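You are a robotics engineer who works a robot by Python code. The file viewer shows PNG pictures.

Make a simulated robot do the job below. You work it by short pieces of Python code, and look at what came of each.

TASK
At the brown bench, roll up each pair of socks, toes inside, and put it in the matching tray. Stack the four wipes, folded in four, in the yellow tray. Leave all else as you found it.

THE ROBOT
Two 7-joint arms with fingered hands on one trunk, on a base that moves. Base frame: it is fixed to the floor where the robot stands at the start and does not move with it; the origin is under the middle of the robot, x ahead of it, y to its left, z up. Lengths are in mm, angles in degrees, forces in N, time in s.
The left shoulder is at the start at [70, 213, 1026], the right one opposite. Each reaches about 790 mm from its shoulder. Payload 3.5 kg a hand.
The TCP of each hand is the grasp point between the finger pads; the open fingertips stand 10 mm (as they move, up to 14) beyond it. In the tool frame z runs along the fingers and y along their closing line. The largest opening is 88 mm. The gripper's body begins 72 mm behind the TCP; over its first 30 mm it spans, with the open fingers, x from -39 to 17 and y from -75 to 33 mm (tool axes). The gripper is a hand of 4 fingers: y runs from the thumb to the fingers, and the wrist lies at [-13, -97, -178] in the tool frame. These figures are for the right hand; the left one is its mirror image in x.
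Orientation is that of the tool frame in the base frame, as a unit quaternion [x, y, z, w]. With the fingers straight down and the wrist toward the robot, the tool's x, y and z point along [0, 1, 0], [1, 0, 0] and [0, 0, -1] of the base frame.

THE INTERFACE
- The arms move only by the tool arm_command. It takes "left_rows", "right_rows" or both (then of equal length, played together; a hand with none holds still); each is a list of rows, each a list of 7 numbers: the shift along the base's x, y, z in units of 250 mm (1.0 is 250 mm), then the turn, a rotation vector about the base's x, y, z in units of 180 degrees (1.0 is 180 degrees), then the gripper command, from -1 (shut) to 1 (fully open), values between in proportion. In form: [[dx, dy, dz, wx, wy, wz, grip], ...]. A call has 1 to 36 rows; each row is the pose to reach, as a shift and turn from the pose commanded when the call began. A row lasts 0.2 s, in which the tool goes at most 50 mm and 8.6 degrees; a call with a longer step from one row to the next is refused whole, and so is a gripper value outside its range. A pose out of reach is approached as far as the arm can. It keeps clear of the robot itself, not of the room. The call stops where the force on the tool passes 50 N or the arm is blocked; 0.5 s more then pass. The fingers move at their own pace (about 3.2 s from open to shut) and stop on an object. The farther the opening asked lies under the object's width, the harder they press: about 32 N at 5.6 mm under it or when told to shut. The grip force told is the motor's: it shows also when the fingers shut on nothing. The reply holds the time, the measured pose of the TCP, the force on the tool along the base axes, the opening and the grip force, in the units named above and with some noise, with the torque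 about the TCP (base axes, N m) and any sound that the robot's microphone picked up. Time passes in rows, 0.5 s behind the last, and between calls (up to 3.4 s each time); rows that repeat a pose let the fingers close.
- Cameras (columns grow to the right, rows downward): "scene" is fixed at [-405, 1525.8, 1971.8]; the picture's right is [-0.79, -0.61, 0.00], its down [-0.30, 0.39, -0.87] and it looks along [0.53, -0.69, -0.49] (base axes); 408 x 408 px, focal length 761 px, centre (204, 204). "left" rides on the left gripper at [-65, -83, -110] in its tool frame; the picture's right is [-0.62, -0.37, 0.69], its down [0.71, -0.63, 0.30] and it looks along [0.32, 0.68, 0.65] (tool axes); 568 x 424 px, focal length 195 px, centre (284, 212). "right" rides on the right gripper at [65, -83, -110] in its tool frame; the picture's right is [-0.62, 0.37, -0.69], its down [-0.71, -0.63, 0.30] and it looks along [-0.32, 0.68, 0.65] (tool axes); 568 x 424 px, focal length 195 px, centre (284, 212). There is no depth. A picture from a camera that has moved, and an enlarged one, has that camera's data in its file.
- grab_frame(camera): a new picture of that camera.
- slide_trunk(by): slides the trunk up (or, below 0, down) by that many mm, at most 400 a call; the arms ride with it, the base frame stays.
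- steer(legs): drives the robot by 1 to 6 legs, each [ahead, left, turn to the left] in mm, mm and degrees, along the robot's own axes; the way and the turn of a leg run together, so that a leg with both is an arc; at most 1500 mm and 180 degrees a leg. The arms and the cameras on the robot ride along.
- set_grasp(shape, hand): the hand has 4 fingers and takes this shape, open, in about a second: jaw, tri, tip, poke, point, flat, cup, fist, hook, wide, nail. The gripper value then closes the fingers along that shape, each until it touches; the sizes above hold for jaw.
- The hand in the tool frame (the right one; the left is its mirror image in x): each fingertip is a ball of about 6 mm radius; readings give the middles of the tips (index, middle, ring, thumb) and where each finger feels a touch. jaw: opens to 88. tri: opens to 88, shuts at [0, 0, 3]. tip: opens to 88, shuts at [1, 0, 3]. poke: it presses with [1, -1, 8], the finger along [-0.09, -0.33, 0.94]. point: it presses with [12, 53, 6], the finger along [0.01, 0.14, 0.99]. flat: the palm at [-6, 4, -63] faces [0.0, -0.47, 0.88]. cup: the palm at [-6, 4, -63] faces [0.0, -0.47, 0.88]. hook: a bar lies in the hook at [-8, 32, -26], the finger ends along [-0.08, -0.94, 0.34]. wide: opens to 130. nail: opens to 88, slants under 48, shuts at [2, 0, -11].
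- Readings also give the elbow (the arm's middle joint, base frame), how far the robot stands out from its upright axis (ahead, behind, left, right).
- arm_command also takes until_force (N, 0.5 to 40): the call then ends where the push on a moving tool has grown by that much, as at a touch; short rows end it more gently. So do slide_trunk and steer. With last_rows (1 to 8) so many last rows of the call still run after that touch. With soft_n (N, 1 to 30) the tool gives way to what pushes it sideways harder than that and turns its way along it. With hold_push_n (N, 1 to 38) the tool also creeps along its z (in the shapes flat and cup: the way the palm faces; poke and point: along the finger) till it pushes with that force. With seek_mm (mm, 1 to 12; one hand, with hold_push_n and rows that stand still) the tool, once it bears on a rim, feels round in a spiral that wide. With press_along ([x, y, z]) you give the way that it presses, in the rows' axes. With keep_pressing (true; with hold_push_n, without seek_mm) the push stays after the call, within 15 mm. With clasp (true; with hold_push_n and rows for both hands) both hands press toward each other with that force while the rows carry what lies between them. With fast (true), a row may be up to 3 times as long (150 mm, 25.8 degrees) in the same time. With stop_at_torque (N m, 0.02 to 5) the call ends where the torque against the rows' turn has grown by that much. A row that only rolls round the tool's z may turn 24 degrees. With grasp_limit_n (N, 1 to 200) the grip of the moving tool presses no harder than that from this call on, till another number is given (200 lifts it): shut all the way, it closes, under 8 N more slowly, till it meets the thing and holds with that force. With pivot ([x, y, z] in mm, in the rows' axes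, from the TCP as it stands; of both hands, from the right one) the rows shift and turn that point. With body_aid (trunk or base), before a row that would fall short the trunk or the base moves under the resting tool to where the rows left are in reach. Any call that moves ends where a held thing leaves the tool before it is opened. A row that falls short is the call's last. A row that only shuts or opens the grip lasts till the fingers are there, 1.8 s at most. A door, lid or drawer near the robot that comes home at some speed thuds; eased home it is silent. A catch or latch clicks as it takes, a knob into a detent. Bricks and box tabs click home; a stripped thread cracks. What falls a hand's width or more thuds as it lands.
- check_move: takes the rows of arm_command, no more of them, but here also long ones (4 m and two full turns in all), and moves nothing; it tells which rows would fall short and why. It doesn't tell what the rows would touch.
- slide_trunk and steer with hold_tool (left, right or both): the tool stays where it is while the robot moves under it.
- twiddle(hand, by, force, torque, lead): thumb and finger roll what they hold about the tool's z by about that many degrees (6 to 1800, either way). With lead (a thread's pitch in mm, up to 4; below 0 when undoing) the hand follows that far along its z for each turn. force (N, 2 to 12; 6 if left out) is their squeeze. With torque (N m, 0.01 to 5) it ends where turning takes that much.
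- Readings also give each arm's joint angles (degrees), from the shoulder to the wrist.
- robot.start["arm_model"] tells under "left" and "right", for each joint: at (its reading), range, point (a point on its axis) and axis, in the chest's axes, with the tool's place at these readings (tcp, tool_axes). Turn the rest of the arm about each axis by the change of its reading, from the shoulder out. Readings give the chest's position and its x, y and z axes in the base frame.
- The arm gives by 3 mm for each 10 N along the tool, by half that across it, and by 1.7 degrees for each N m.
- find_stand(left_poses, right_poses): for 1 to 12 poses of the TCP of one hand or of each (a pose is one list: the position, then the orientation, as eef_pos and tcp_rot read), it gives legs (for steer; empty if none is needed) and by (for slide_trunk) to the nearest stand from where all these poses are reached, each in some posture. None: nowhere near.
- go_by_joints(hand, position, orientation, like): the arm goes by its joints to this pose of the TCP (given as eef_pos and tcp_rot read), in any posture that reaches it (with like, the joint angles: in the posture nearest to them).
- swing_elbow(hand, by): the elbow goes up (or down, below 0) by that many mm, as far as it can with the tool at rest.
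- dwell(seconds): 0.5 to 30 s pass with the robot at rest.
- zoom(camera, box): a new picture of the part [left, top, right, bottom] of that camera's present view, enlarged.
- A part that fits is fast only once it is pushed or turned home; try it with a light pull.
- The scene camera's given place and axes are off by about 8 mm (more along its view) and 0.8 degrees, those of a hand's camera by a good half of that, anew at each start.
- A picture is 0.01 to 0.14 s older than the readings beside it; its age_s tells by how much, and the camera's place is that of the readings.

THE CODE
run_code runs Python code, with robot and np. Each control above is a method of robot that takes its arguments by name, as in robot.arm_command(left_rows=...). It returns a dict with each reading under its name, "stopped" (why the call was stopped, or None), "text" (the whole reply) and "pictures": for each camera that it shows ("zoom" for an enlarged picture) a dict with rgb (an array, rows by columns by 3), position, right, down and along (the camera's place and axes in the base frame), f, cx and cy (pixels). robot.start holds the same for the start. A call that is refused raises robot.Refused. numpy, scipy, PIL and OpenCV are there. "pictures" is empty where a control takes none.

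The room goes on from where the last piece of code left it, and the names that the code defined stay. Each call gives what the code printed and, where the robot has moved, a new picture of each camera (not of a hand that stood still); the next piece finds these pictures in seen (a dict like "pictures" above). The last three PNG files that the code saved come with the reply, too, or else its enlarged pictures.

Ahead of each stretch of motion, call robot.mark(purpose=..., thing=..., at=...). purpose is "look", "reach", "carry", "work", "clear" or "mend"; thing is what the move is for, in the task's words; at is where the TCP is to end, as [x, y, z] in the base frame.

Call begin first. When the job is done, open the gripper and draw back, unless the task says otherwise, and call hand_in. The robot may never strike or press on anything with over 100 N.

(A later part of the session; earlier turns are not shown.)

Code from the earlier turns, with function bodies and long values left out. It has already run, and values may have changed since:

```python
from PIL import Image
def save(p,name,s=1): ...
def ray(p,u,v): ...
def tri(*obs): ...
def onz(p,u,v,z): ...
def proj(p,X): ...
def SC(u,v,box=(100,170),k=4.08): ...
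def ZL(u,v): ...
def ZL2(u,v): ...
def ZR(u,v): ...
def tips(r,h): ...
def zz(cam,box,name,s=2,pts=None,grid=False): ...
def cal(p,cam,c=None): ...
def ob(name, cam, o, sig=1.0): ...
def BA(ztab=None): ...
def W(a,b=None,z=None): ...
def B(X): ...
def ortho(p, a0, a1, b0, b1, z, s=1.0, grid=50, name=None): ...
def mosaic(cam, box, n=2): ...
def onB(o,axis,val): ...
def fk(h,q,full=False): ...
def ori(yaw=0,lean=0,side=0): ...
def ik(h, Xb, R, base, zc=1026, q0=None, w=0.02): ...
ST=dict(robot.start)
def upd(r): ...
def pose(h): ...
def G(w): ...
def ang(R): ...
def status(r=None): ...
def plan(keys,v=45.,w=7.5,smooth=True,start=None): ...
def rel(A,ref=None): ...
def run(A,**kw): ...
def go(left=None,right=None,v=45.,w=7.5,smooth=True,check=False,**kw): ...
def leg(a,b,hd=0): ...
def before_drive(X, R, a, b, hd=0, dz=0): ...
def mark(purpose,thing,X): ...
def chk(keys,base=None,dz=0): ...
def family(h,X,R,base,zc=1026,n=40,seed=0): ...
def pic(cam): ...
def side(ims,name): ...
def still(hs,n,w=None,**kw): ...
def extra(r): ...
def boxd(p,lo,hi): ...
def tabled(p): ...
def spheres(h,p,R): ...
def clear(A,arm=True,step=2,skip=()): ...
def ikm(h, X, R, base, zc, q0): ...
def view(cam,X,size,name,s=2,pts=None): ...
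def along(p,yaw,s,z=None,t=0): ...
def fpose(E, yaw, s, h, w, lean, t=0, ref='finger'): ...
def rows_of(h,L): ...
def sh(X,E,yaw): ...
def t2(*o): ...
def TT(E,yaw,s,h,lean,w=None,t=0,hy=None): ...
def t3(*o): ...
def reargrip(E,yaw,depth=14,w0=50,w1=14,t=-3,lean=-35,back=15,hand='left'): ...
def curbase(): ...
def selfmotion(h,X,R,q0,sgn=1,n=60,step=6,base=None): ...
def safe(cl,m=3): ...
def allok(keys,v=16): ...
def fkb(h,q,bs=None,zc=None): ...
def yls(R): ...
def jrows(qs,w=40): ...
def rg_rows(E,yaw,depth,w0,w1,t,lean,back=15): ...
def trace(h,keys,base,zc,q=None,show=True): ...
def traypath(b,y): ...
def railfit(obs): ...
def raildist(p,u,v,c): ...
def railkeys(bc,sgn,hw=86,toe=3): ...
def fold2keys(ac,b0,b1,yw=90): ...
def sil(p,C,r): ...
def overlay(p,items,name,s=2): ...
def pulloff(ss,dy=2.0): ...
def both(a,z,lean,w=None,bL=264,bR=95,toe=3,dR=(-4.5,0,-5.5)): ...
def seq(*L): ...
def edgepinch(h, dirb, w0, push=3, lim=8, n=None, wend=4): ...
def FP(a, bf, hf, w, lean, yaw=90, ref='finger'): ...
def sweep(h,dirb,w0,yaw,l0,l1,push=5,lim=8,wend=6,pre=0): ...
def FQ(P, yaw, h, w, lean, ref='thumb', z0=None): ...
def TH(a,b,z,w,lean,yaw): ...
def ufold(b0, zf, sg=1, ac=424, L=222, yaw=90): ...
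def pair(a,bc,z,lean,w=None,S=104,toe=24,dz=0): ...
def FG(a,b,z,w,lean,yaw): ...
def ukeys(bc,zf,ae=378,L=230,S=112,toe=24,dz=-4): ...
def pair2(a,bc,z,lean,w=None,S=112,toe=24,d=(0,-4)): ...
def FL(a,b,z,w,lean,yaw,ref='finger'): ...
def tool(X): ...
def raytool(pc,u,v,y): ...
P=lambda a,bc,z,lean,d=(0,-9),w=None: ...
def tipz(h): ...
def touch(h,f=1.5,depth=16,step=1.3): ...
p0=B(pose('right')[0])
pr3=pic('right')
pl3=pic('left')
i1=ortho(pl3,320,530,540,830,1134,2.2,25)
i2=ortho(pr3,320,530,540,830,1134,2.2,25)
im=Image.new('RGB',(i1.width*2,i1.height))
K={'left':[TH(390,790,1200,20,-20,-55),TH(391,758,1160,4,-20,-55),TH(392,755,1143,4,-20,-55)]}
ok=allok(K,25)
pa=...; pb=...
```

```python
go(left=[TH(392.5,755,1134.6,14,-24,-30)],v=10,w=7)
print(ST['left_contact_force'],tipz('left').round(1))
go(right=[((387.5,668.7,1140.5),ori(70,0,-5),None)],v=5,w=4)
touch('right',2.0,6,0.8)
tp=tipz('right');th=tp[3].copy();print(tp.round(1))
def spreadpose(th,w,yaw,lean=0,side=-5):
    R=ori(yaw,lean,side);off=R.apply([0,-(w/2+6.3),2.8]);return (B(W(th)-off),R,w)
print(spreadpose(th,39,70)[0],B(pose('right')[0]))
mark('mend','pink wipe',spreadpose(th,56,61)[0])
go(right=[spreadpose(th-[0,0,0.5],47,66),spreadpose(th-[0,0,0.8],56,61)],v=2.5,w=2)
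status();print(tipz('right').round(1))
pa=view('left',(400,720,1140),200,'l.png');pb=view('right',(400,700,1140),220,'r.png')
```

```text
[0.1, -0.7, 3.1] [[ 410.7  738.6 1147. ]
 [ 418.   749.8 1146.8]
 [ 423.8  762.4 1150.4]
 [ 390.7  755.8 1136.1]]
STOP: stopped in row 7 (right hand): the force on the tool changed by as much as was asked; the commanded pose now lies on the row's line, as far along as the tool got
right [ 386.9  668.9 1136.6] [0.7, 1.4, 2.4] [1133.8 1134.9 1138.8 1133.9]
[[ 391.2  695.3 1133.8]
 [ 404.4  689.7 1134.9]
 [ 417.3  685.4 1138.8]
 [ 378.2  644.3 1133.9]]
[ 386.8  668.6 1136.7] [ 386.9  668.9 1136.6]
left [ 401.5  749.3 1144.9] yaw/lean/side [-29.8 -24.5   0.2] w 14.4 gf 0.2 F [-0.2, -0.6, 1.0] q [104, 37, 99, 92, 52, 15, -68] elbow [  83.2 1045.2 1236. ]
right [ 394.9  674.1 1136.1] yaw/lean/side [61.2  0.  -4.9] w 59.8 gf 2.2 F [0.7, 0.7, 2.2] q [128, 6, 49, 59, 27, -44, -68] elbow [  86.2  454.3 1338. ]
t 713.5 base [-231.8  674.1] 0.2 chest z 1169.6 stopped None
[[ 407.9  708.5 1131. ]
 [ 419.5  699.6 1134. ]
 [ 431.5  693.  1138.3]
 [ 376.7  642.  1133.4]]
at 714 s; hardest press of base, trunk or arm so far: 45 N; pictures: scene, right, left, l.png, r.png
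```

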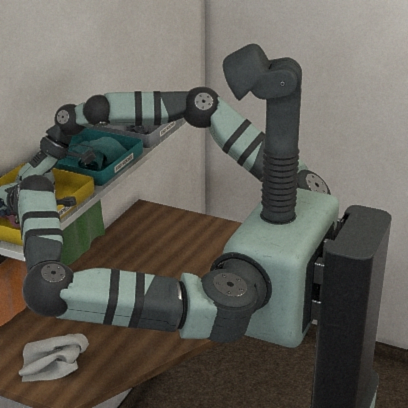

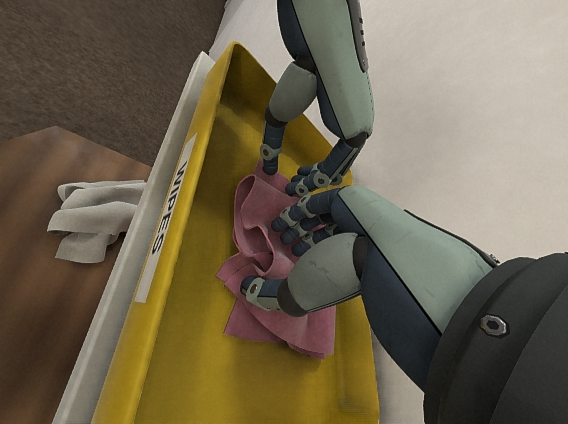

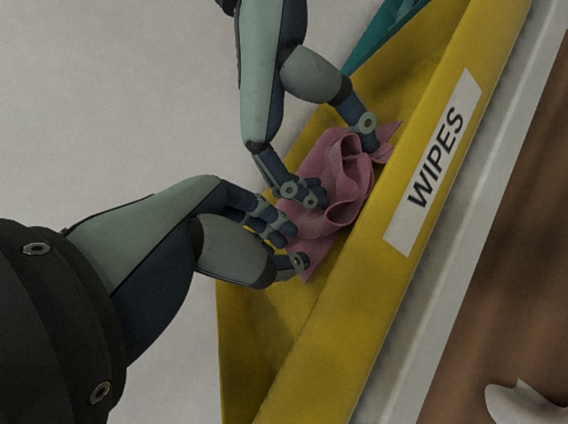

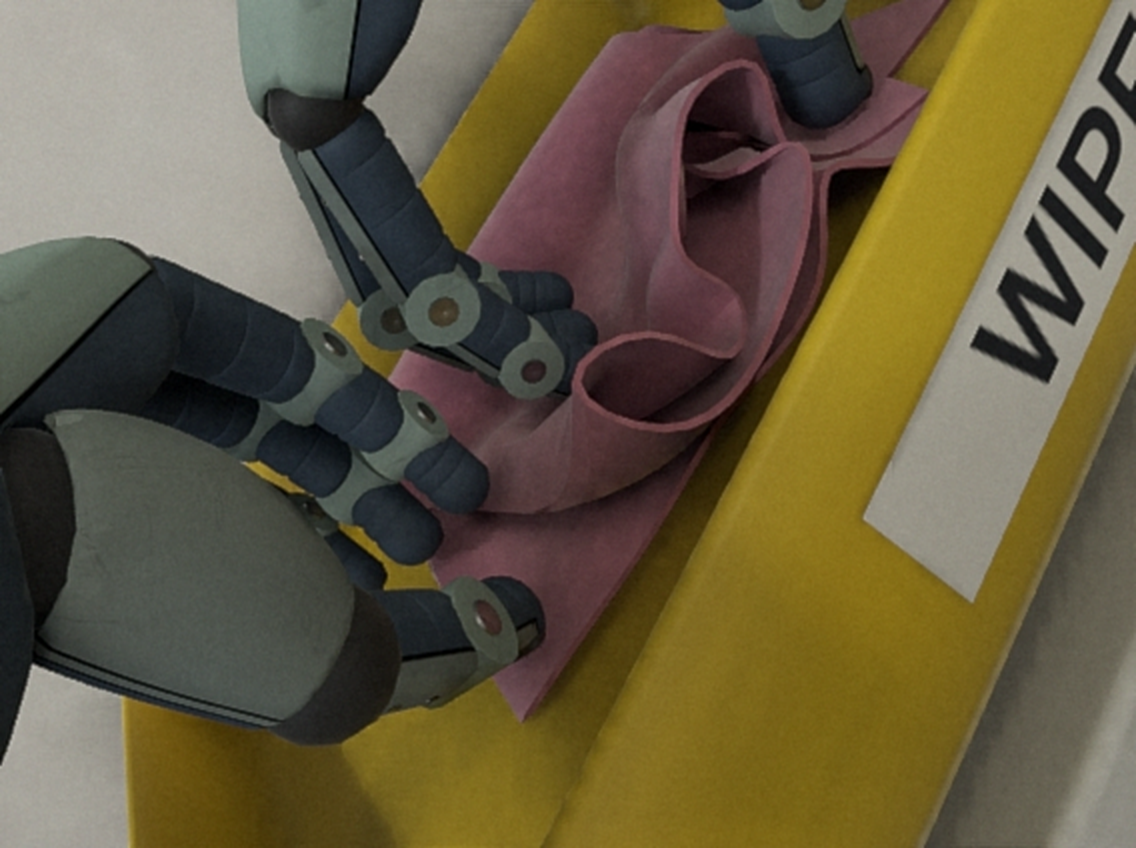

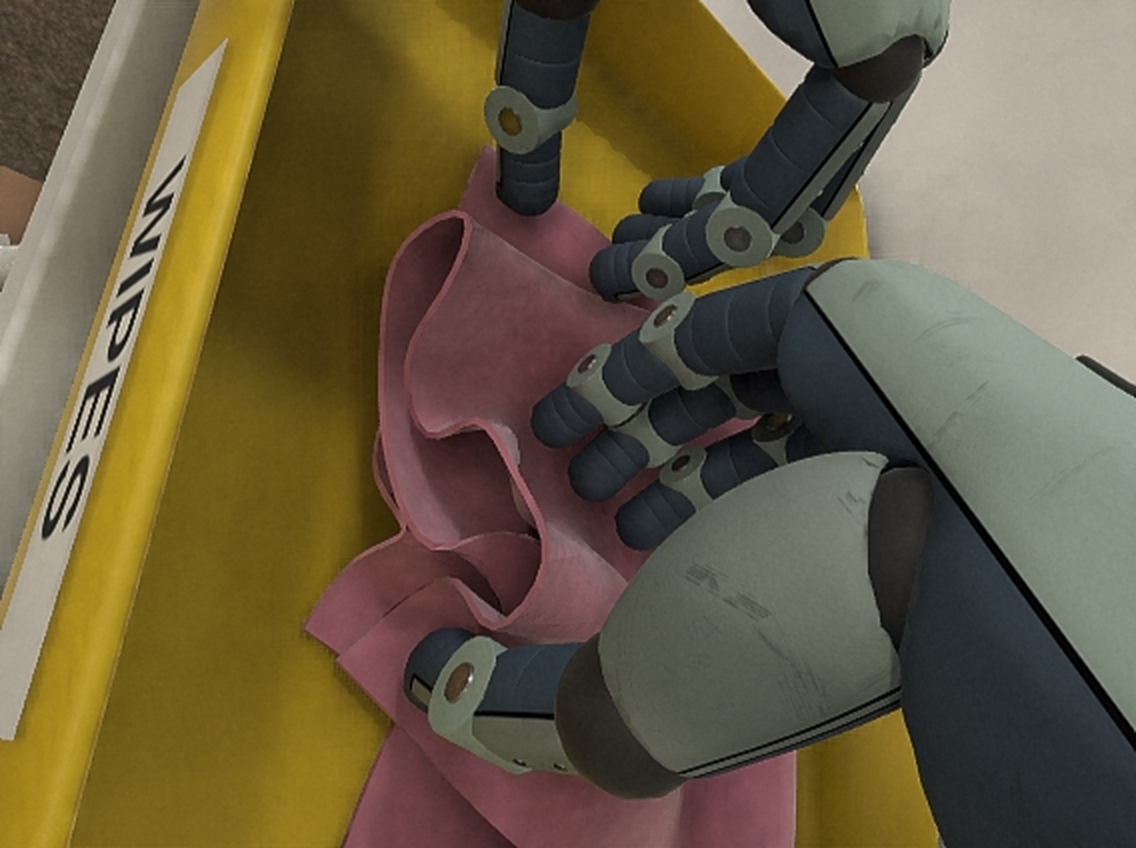

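```python
th=tipz('right')[3].copy()
K={'right':[spreadpose(th+[0,0,0.3],60,61,-18,-5)]}
print(allok(K,8))
mark('mend','pink wipe',K['right'][0][0])
go(**K,v=8,w=5)
status();print(tipz('right').round(1))
pa=view('left',(400,720,1140),200,'l.png');pb=view('right',(400,700,1140),220,'r.png')
```

```text
True
left [ 401.1  749.1 1144.3] yaw/lean/side [-29.8 -24.4   0.1] w 15.3 gf 0.0 F [0.4, -0.4, 1.1] q [104, 37, 99, 92, 52, 15, -68] elbow [  84.  1044.8 1235.8]
right [ 393.5  672.2 1146.9] yaw/lean/side [ 60.7 -17.8  -4.9] w 61.6 gf 0.1 F [0.1, 1.6, 0.7] q [127, 22, 56, 78, 17, -25, -68] elbow [  78.7  375.1 1326. ]
t 716.4 base [-231.8  674.1] 0.2 chest z 1169.5 stopped None
[[ 406.4  705.8 1154.4]
 [ 419.1  698.1 1155.2]
 [ 430.4  690.5 1159.9]
 [ 376.3  642.5 1133. ]]
at 716 s; hardest press of base, trunk or arm so far: 45 N; pictures: scene, right, l.png, r.png
```

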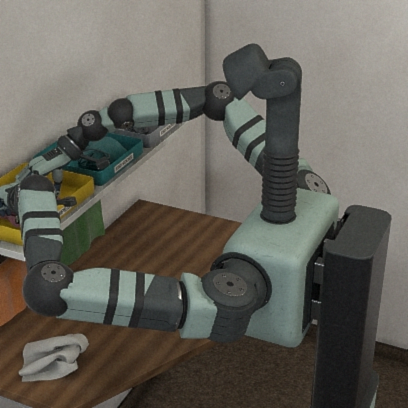

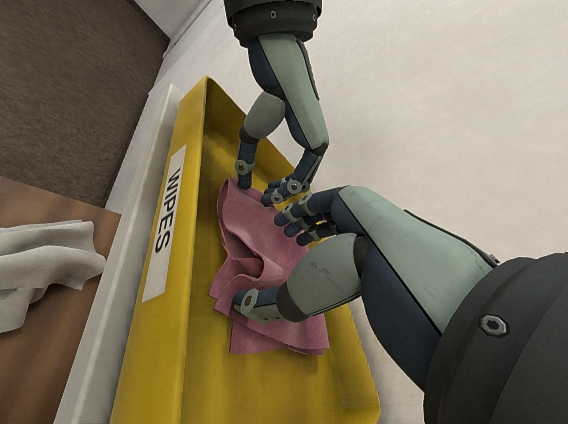

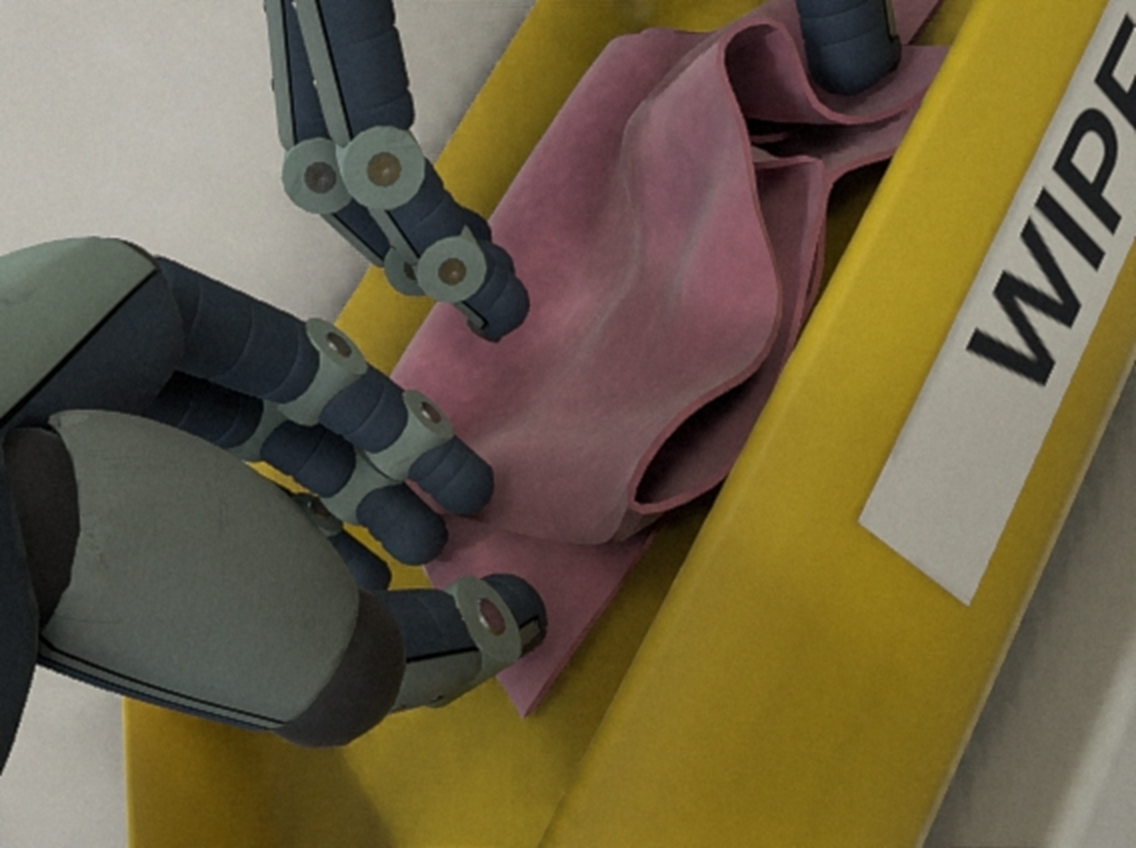

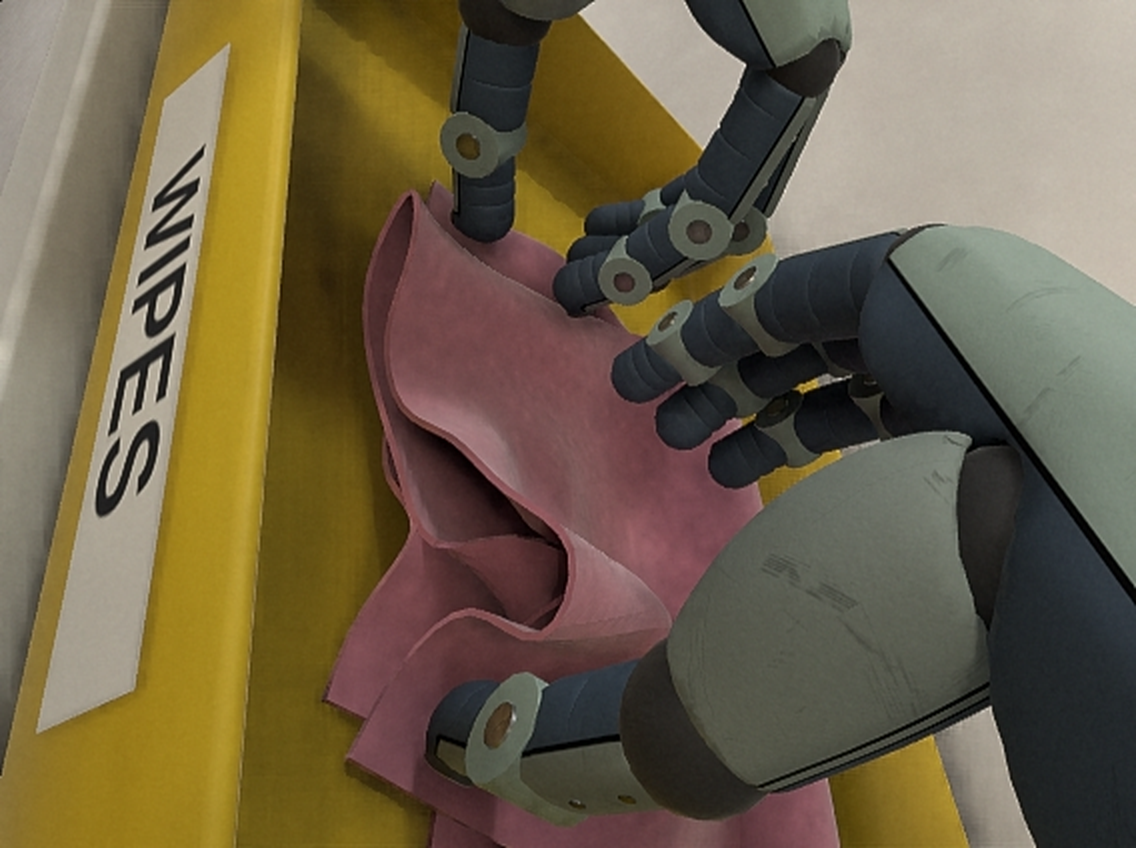

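```python
print('ridge corner',t3((pb,413,190),(pa,632,503)))
print('lower left',t3((pb,436,182),(pa,527,716)))
print('hump',t3((pb,545,638),(pa,750,22)))
print('3rd kink',t3((pb,440,548),(pa,815,160)))
# ridge line: epipolar match between the two silhouettes
def match(pA,polyA,pB,polyB):
    PB=np.array(polyB,float);ts=np.linspace(0,len(PB)-1,80);QB=np.stack([np.interp(ts,range(len(PB)),PB[:,j]) for j in(0,1)],1)
    for u,v in polyA:
        res=[t3((pA,u,v),(pB,*q)) for q in QB];i=int(np.argmin([r[1][0] for r in res]));print((u,v),res[i],i)
match(pa,[(632,503),(605,543),(540,540),(480,525)],pb,[(413,190),(440,235),(490,270),(550,300),(590,320)])
print('top layer front edge');match(pa,[(660,440),(720,395),(770,350),(778,300),(752,180)],pb,[(413,190),(400,260),(385,340),(400,410),(440,440),(500,490),(565,540)])
print('3rd front edge');match(pa,[(665,510),(722,480),(790,350),(812,230)],pb,[(413,190),(380,240),(363,300),(375,400),(400,480),(425,540)])
s=view('scene',(390,720,1140),200,'s.png')
```

```text
ridge corner (array([ 359.6,  733.1, 1144.6]), [3.0, 3.0])
lower left (array([ 384.4,  765.7, 1126.2]), [3.0, 3.0])
hump (array([ 374.7,  653.6, 1155.3]), [5.2, 5.2])
3rd kink (array([ 368.7,  669.6, 1139.2]), [2.9, 2.9])
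(632, 503) (array([ 374.6,  730.7, 1138.1]), [0.0, 0.0]) 29
(605, 543) (array([ 383. ,  736.8, 1133.3]), [0.0, 0.0]) 33
(540, 540) (array([ 403.1,  739.8, 1132.1]), [0.1, 0.1]) 53
(480, 525) (array([ 424.7,  741.6, 1133.2]), [0.3, 0.3]) 79
top layer front edge
(660, 440) (array([ 427.2,  703.5, 1103.9]), [0.1, 0.1]) 70
(720, 395) (array([ 348.7,  719.6, 1151.9]), [0.0, 0.0]) 0
(770, 350) (array([ 377.9,  695.6, 1126.6]), [0.0, 0.0]) 52
(778, 300) (array([ 345.3,  707.4, 1153.6]), [0.0, 0.0]) 8
(752, 180) (array([ 377.8,  675. , 1145.1]), [0.0, 0.0]) 71
3rd front edge
(665, 510) (array([ 358.2,  732.3, 1143.2]), [0.9, 0.9]) 0
(722, 480) (array([ 355.4,  725.7, 1140.8]), [0.0, 0.0]) 8
(790, 350) (array([ 346. ,  710.9, 1148.3]), [0.0, 0.0]) 14
(812, 230) (array([ 338.7,  702.5, 1158.8]), [0.0, 0.0]) 9
at 716 s; hardest press of base, trunk or arm so far: 45 N; pictures: s.png
```

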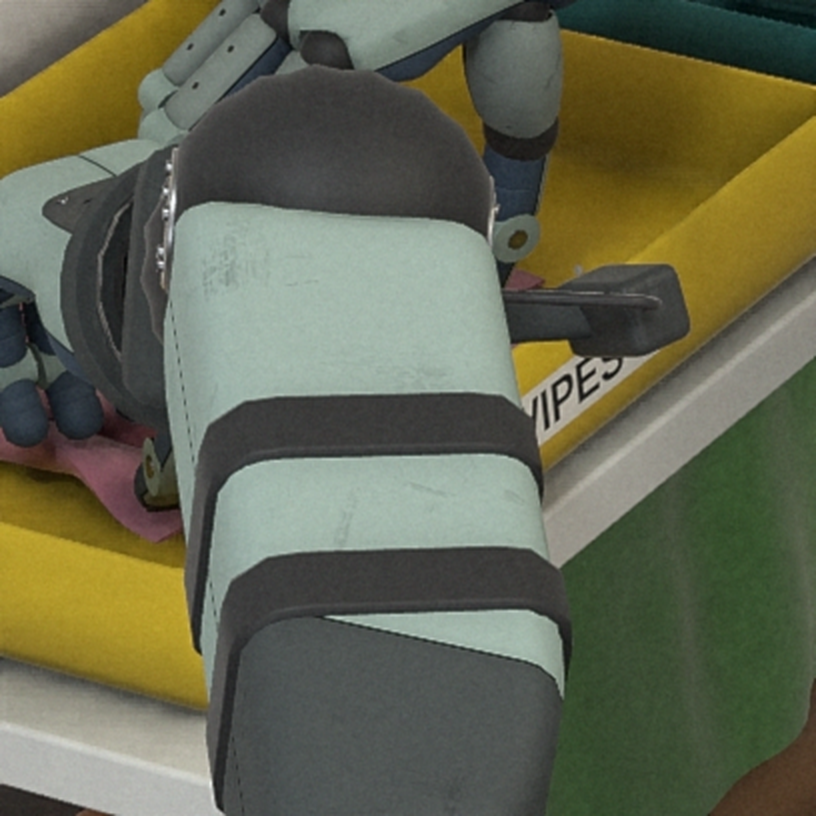

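```python
K={'left':[TH(390,760,1150,20,-25,-35),TH(370,765,1152,28,-26,-55),TH(359,758,1138,32,-26,-65)],
   'right':[((393,668,1165),ori(58,-18,-5),60),((388,630,1200),ori(45,-20,0),50),((385,590,1215),ori(35,-22,0),44)]}
ok=allok(K,20);print(ok,clear(plan(K,20)))
if ok:
    mark('mend','pink wipe',K['left'][-1][0])
    go(**K,v=[18,30,22],w=7)
    status();print(tipz('left').round(1))
    pa=view('left',(375,715,1140),170,'l.png');pb=view('right',(385,700,1140),200,'r.png')
```

```text
True {'left': {'trays': (26, 'knuckle', 5)}, 'right': {}}
left [ 367.4  741.6 1150.3] yaw/lean/side [-64.9 -26.1  -0. ] w 31.1 gf 0.2 F [0.1, -0.8, -0.3] q [103, 40, 99, 80, 45, -25, -95] elbow [  78.4 1055.5 1228.9]
right [ 385.3  589.7 1214.3] yaw/lean/side [ 35.3 -22.1  -0. ] w 44.6 gf 0.1 F [0.4, 2.0, 0.7] q [139, 34, 58, 90, 30, -12, -52] elbow [  26.   320.7 1353.9]
t 718.1 base [-231.8  674.1] 0.2 chest z 1169.6 stopped None
[[ 372.4  720.7 1157.7]
 [ 385.4  726.6 1157.1]
 [ 396.4  733.3 1158.7]
 [ 359.   759.1 1137.2]]
at 718 s; hardest press of base, trunk or arm so far: 45 N; pictures: scene, right, left, l.png, r.png
```

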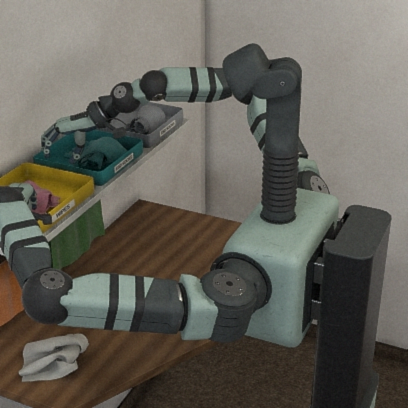

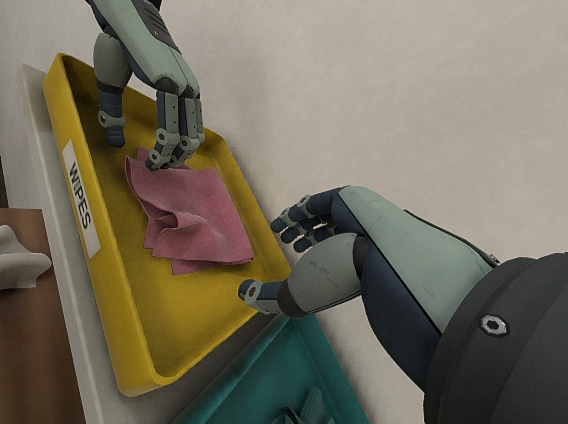

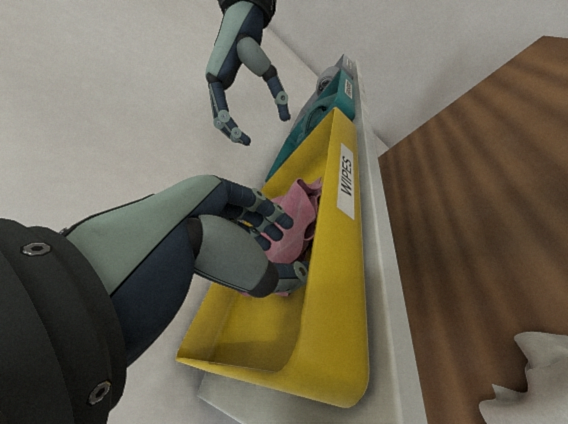

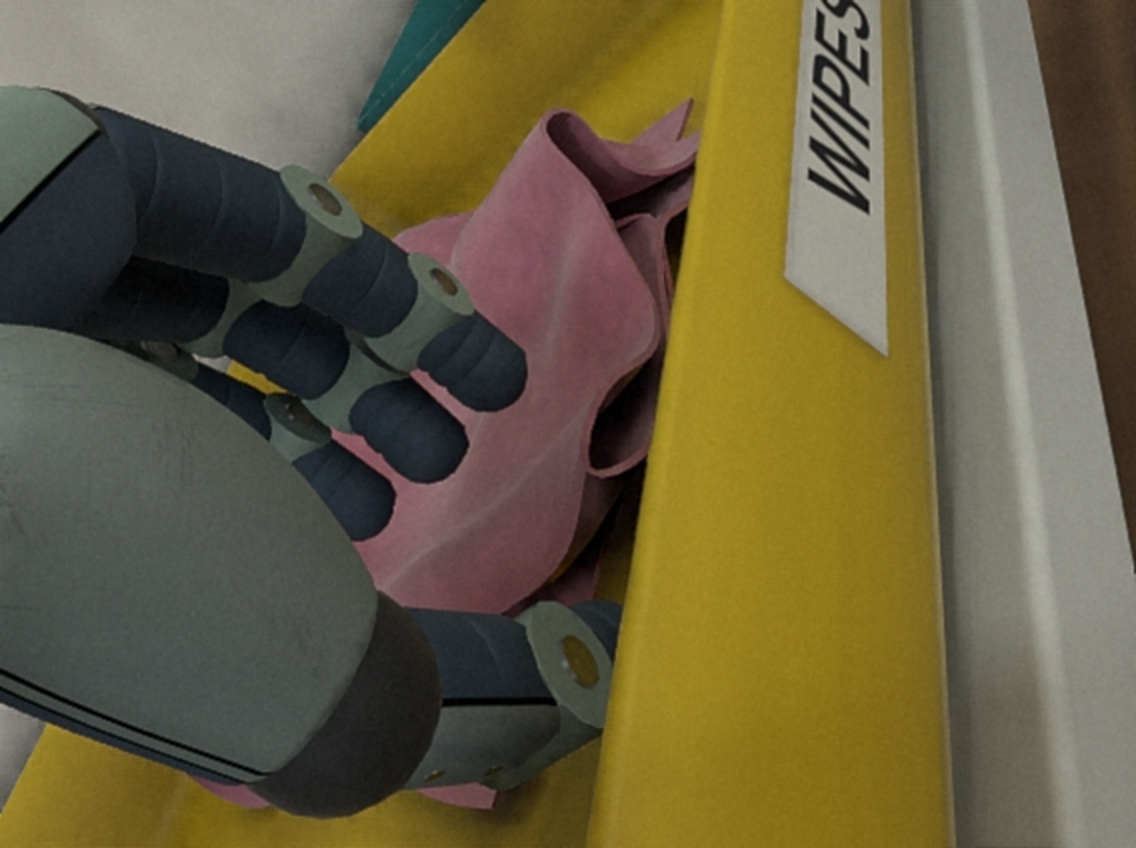

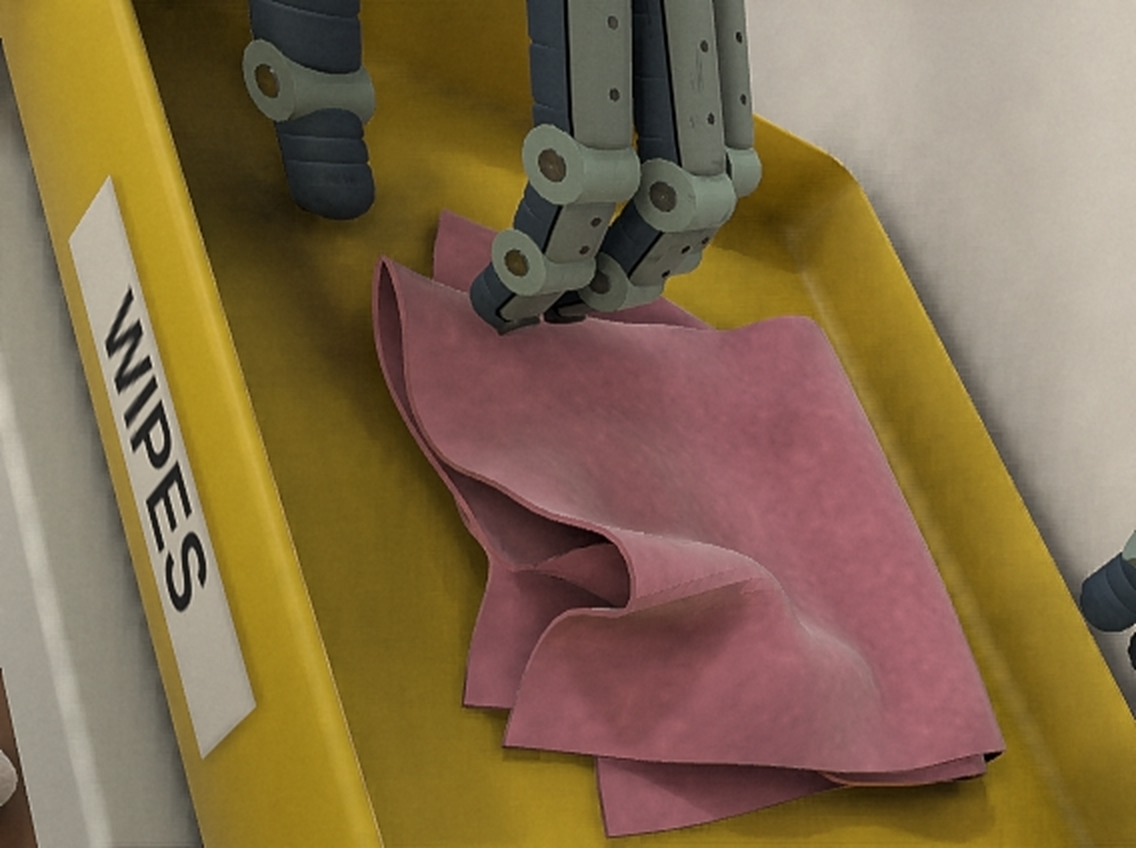

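```python
print('ridge corner',t3((pb,384,257),(pa,595,470)))
print('lower left',t3((pb,441,210),(pa,492,808)))
print('hump',t3((pb,628,605),(pa,553,113)))
print('thumb seen',onB((pb,333/2,183/2),2,1137.2),'index seen',onB((pb,503/2,297/2),2,1157.7))
match(pa,[(595,470),(575,530),(545,580),(505,612)],pb,[(384,257),(410,272),(440,283),(480,297),(560,315),(640,322)])
```

```text
ridge corner (array([ 359.2,  733. , 1143.5]), [1.5, 1.5])
lower left (array([ 385. ,  767.4, 1130.2]), [2.5, 2.5])
hump (array([ 373.5,  651. , 1156.2]), [3.2, 3.2])
thumb seen [ 357.   754.8 1137.2] index seen [ 366.5  714.2 1157.7]
(595, 470) (array([ 363.5,  730.4, 1142.3]), [0.0, 0.0]) 20
(575, 530) (array([ 372. ,  734. , 1137.8]), [0.1, 0.1]) 35
(545, 580) (array([ 382.2,  736.5, 1134.3]), [0.1, 0.1]) 49
(505, 612) (array([ 392.8,  737.7, 1133.2]), [0.0, 0.0]) 58
at 718 s; hardest press of base, trunk or arm so far: 45 N; pictures: none, as the robot has not moved
```

```python
K={'left':[TH(361,752,1133,32,-26,-65),TH(363,738,1132.5,32,-26,-65),TH(365,724,1134,32,-26,-65)]}
mark('mend','pink wipe',K['left'][-1][0])
go(**K,v=7)
status();print(tipz('left').round(1))
pa=view('left',(370,715,1140),150,'l.png');pb=view('right',(375,715,1140),150,'r.png')
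```

```text
left [ 373.   706.4 1147.3] yaw/lean/side [-64.8 -26.    0. ] w 32.8 gf 0.2 F [-0.1, 0.1, 1.9] q [102, 34, 100, 78, 45, -22, -94] elbow [  93.6 1032.2 1226.9]
right [ 384.9  589.6 1214.5] yaw/lean/side [ 35.4 -22.1  -0.1] w 44.6 gf 0.0 F [0.4, 2.0, 0.7] q [139, 34, 58, 90, 30, -12, -52] elbow [  26.   320.7 1353.9]
t 719.8 base [-231.8  674.1] 0.2 chest z 1169.0 stopped None
[[ 378.1  685.5 1154.7]
 [ 391.1  691.4 1154.1]
 [ 402.1  698.2 1155.6]
 [ 365.7  725.2 1135.6]]
at 720 s; hardest press of base, trunk or arm so far: 45 N; pictures: scene, left, l.png, r.png
```

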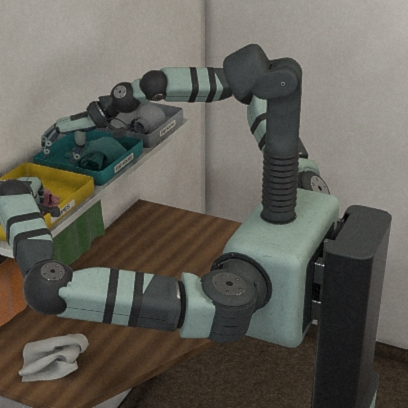

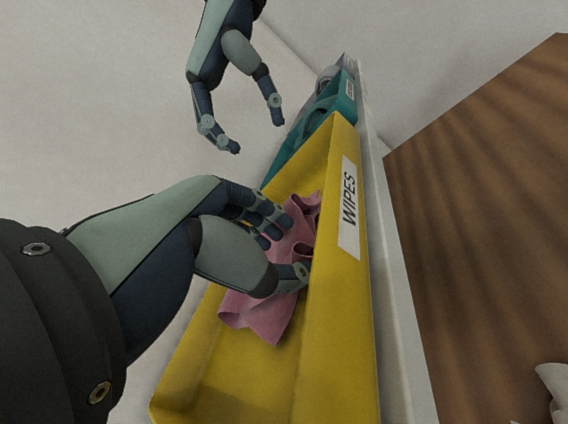

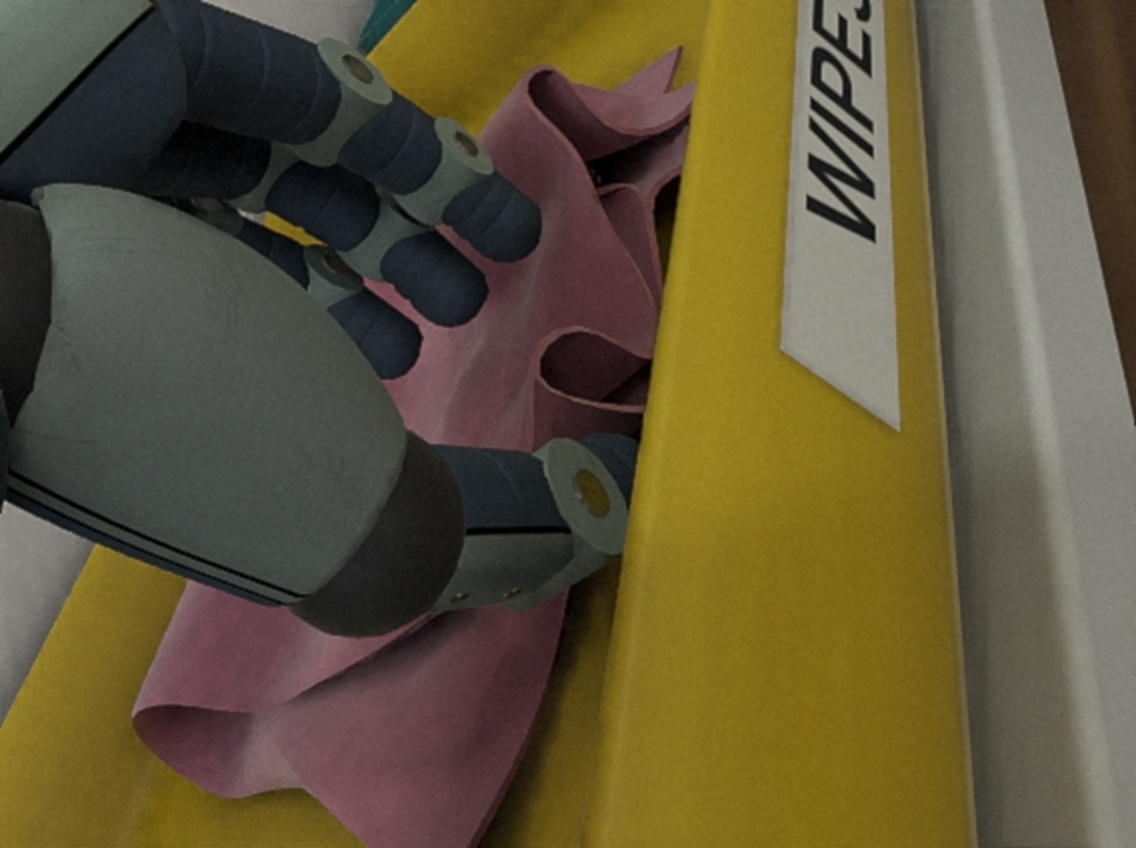

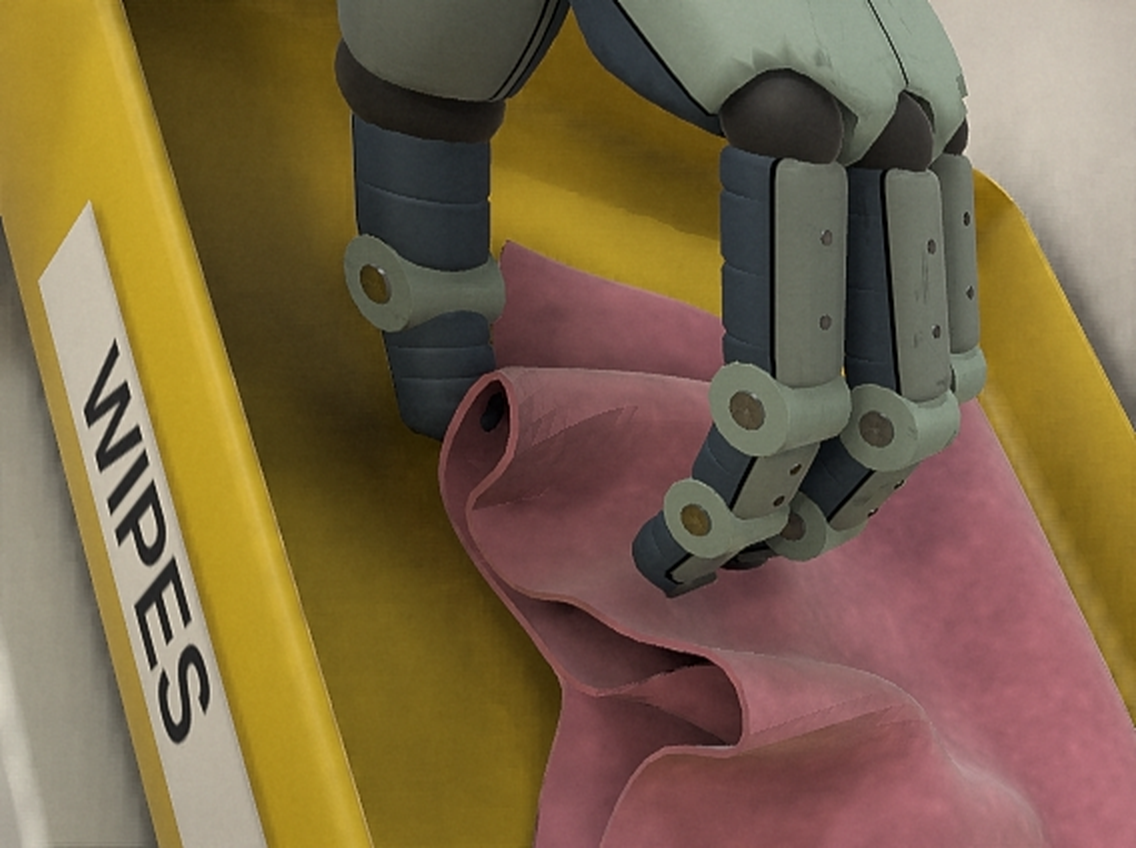

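```python
K={'left':[TH(367,723,1136,22,-26,-65),TH(368.5,722,1137,11,-25,-65),TH(369,722,1138,2,-24,-65)]}
mark('mend','pink wipe',K['left'][-1][0])
go(**K,v=2.2,grasp_limit_n=8)
still(['left'],2,0,grasp_limit_n=8)
status();print(tipz('left').round(1))
pa=view('left',(370,715,1140),150,'l.png');pb=view('right',(375,715,1140),150,'r.png')
```

```text
left [ 371.4  717.  1142.9] yaw/lean/side [-65.5 -24.3   0.2] w 2.9 gf 7.7 F [0.2, -0.5, 0.3] q [103, 35, 98, 78, 46, -23, -95] elbow [  90.9 1034.9 1230.9]
right [ 385.1  589.4 1214.4] yaw/lean/side [ 35.4 -22.1  -0.1] w 44.6 gf 0.1 F [0.4, 2.1, 0.6] q [139, 34, 58, 90, 30, -12, -52] elbow [  26.   320.7 1353.9]
t 722.6 base [-231.8  674.1] 0.2 chest z 1169.0 stopped None
[[ 370.6  709.8 1143. ]
 [ 382.8  715.1 1142.3]
 [ 394.   725.6 1143. ]
 [ 368.9  720.4 1138.5]]
at 723 s; hardest press of base, trunk or arm so far: 45 N; pictures: scene, left, l.png, r.png
```

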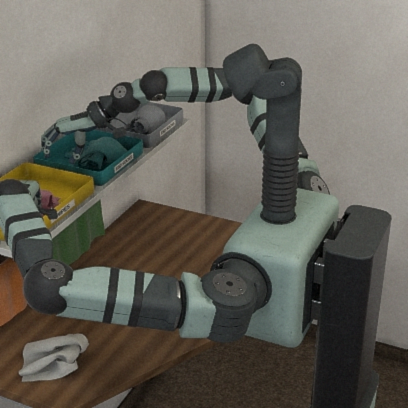

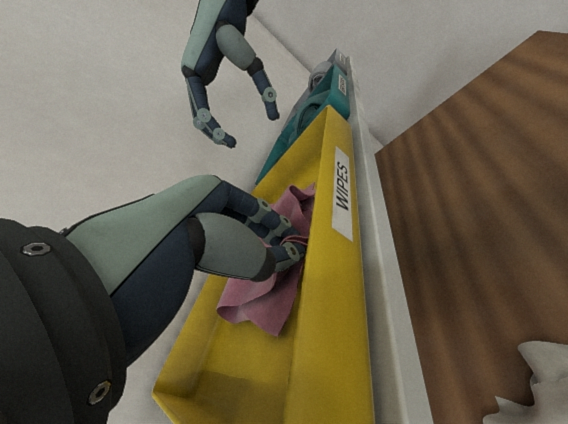

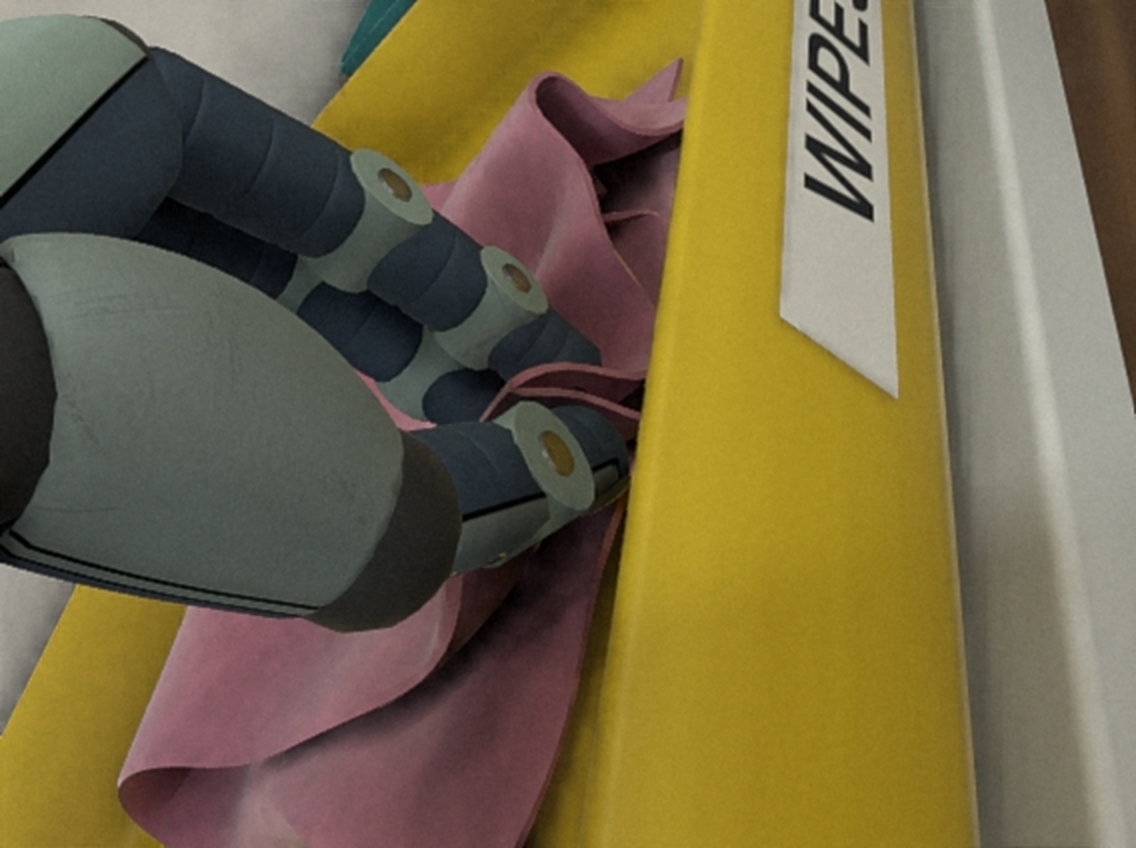

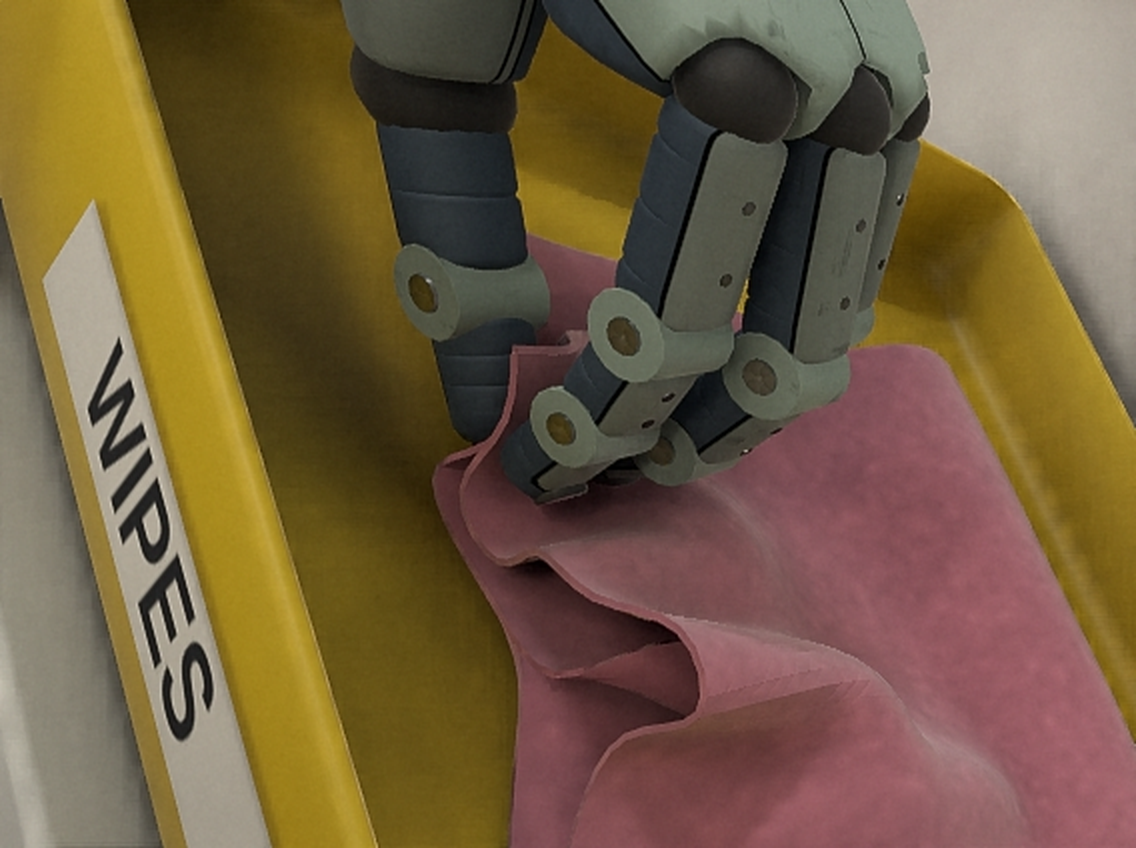

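```python
K={'left':[((376,724,1160),ori(-60,-25),None),((398,742,1195),ori(-48,-28),None),((430,750,1222),ori(-38,-30),None)]}
if allok(K,14):
    mark('mend','pink wipe',K['left'][-1][0])
    go(**K,v=14,w=6)
status()
pa=view('left',(410,690,1160),230,'l.png');pb=view('right',(410,680,1160),220,'r.png')
```

```text
left [ 430.4  749.9 1222.5] yaw/lean/side [-37.6 -29.7  -0.1] w 2.7 gf 8.1 F [-0.3, -0.8, -0.5] q [109, 34, 101, 76, 48, -1, -79] elbow [  85.2 1029.  1260.9]
right [ 385.1  589.  1214.4] yaw/lean/side [ 35.4 -22.1  -0.1] w 44.6 gf 0.0 F [0.4, 2.0, 0.7] q [139, 34, 58, 90, 30, -12, -52] elbow [  26.   320.7 1353.9]
t 724.7 base [-231.8  674.1] 0.2 chest z 1169.6 stopped None
at 725 s; hardest press of base, trunk or arm so far: 45 N; pictures: scene, left, l.png, r.png
```

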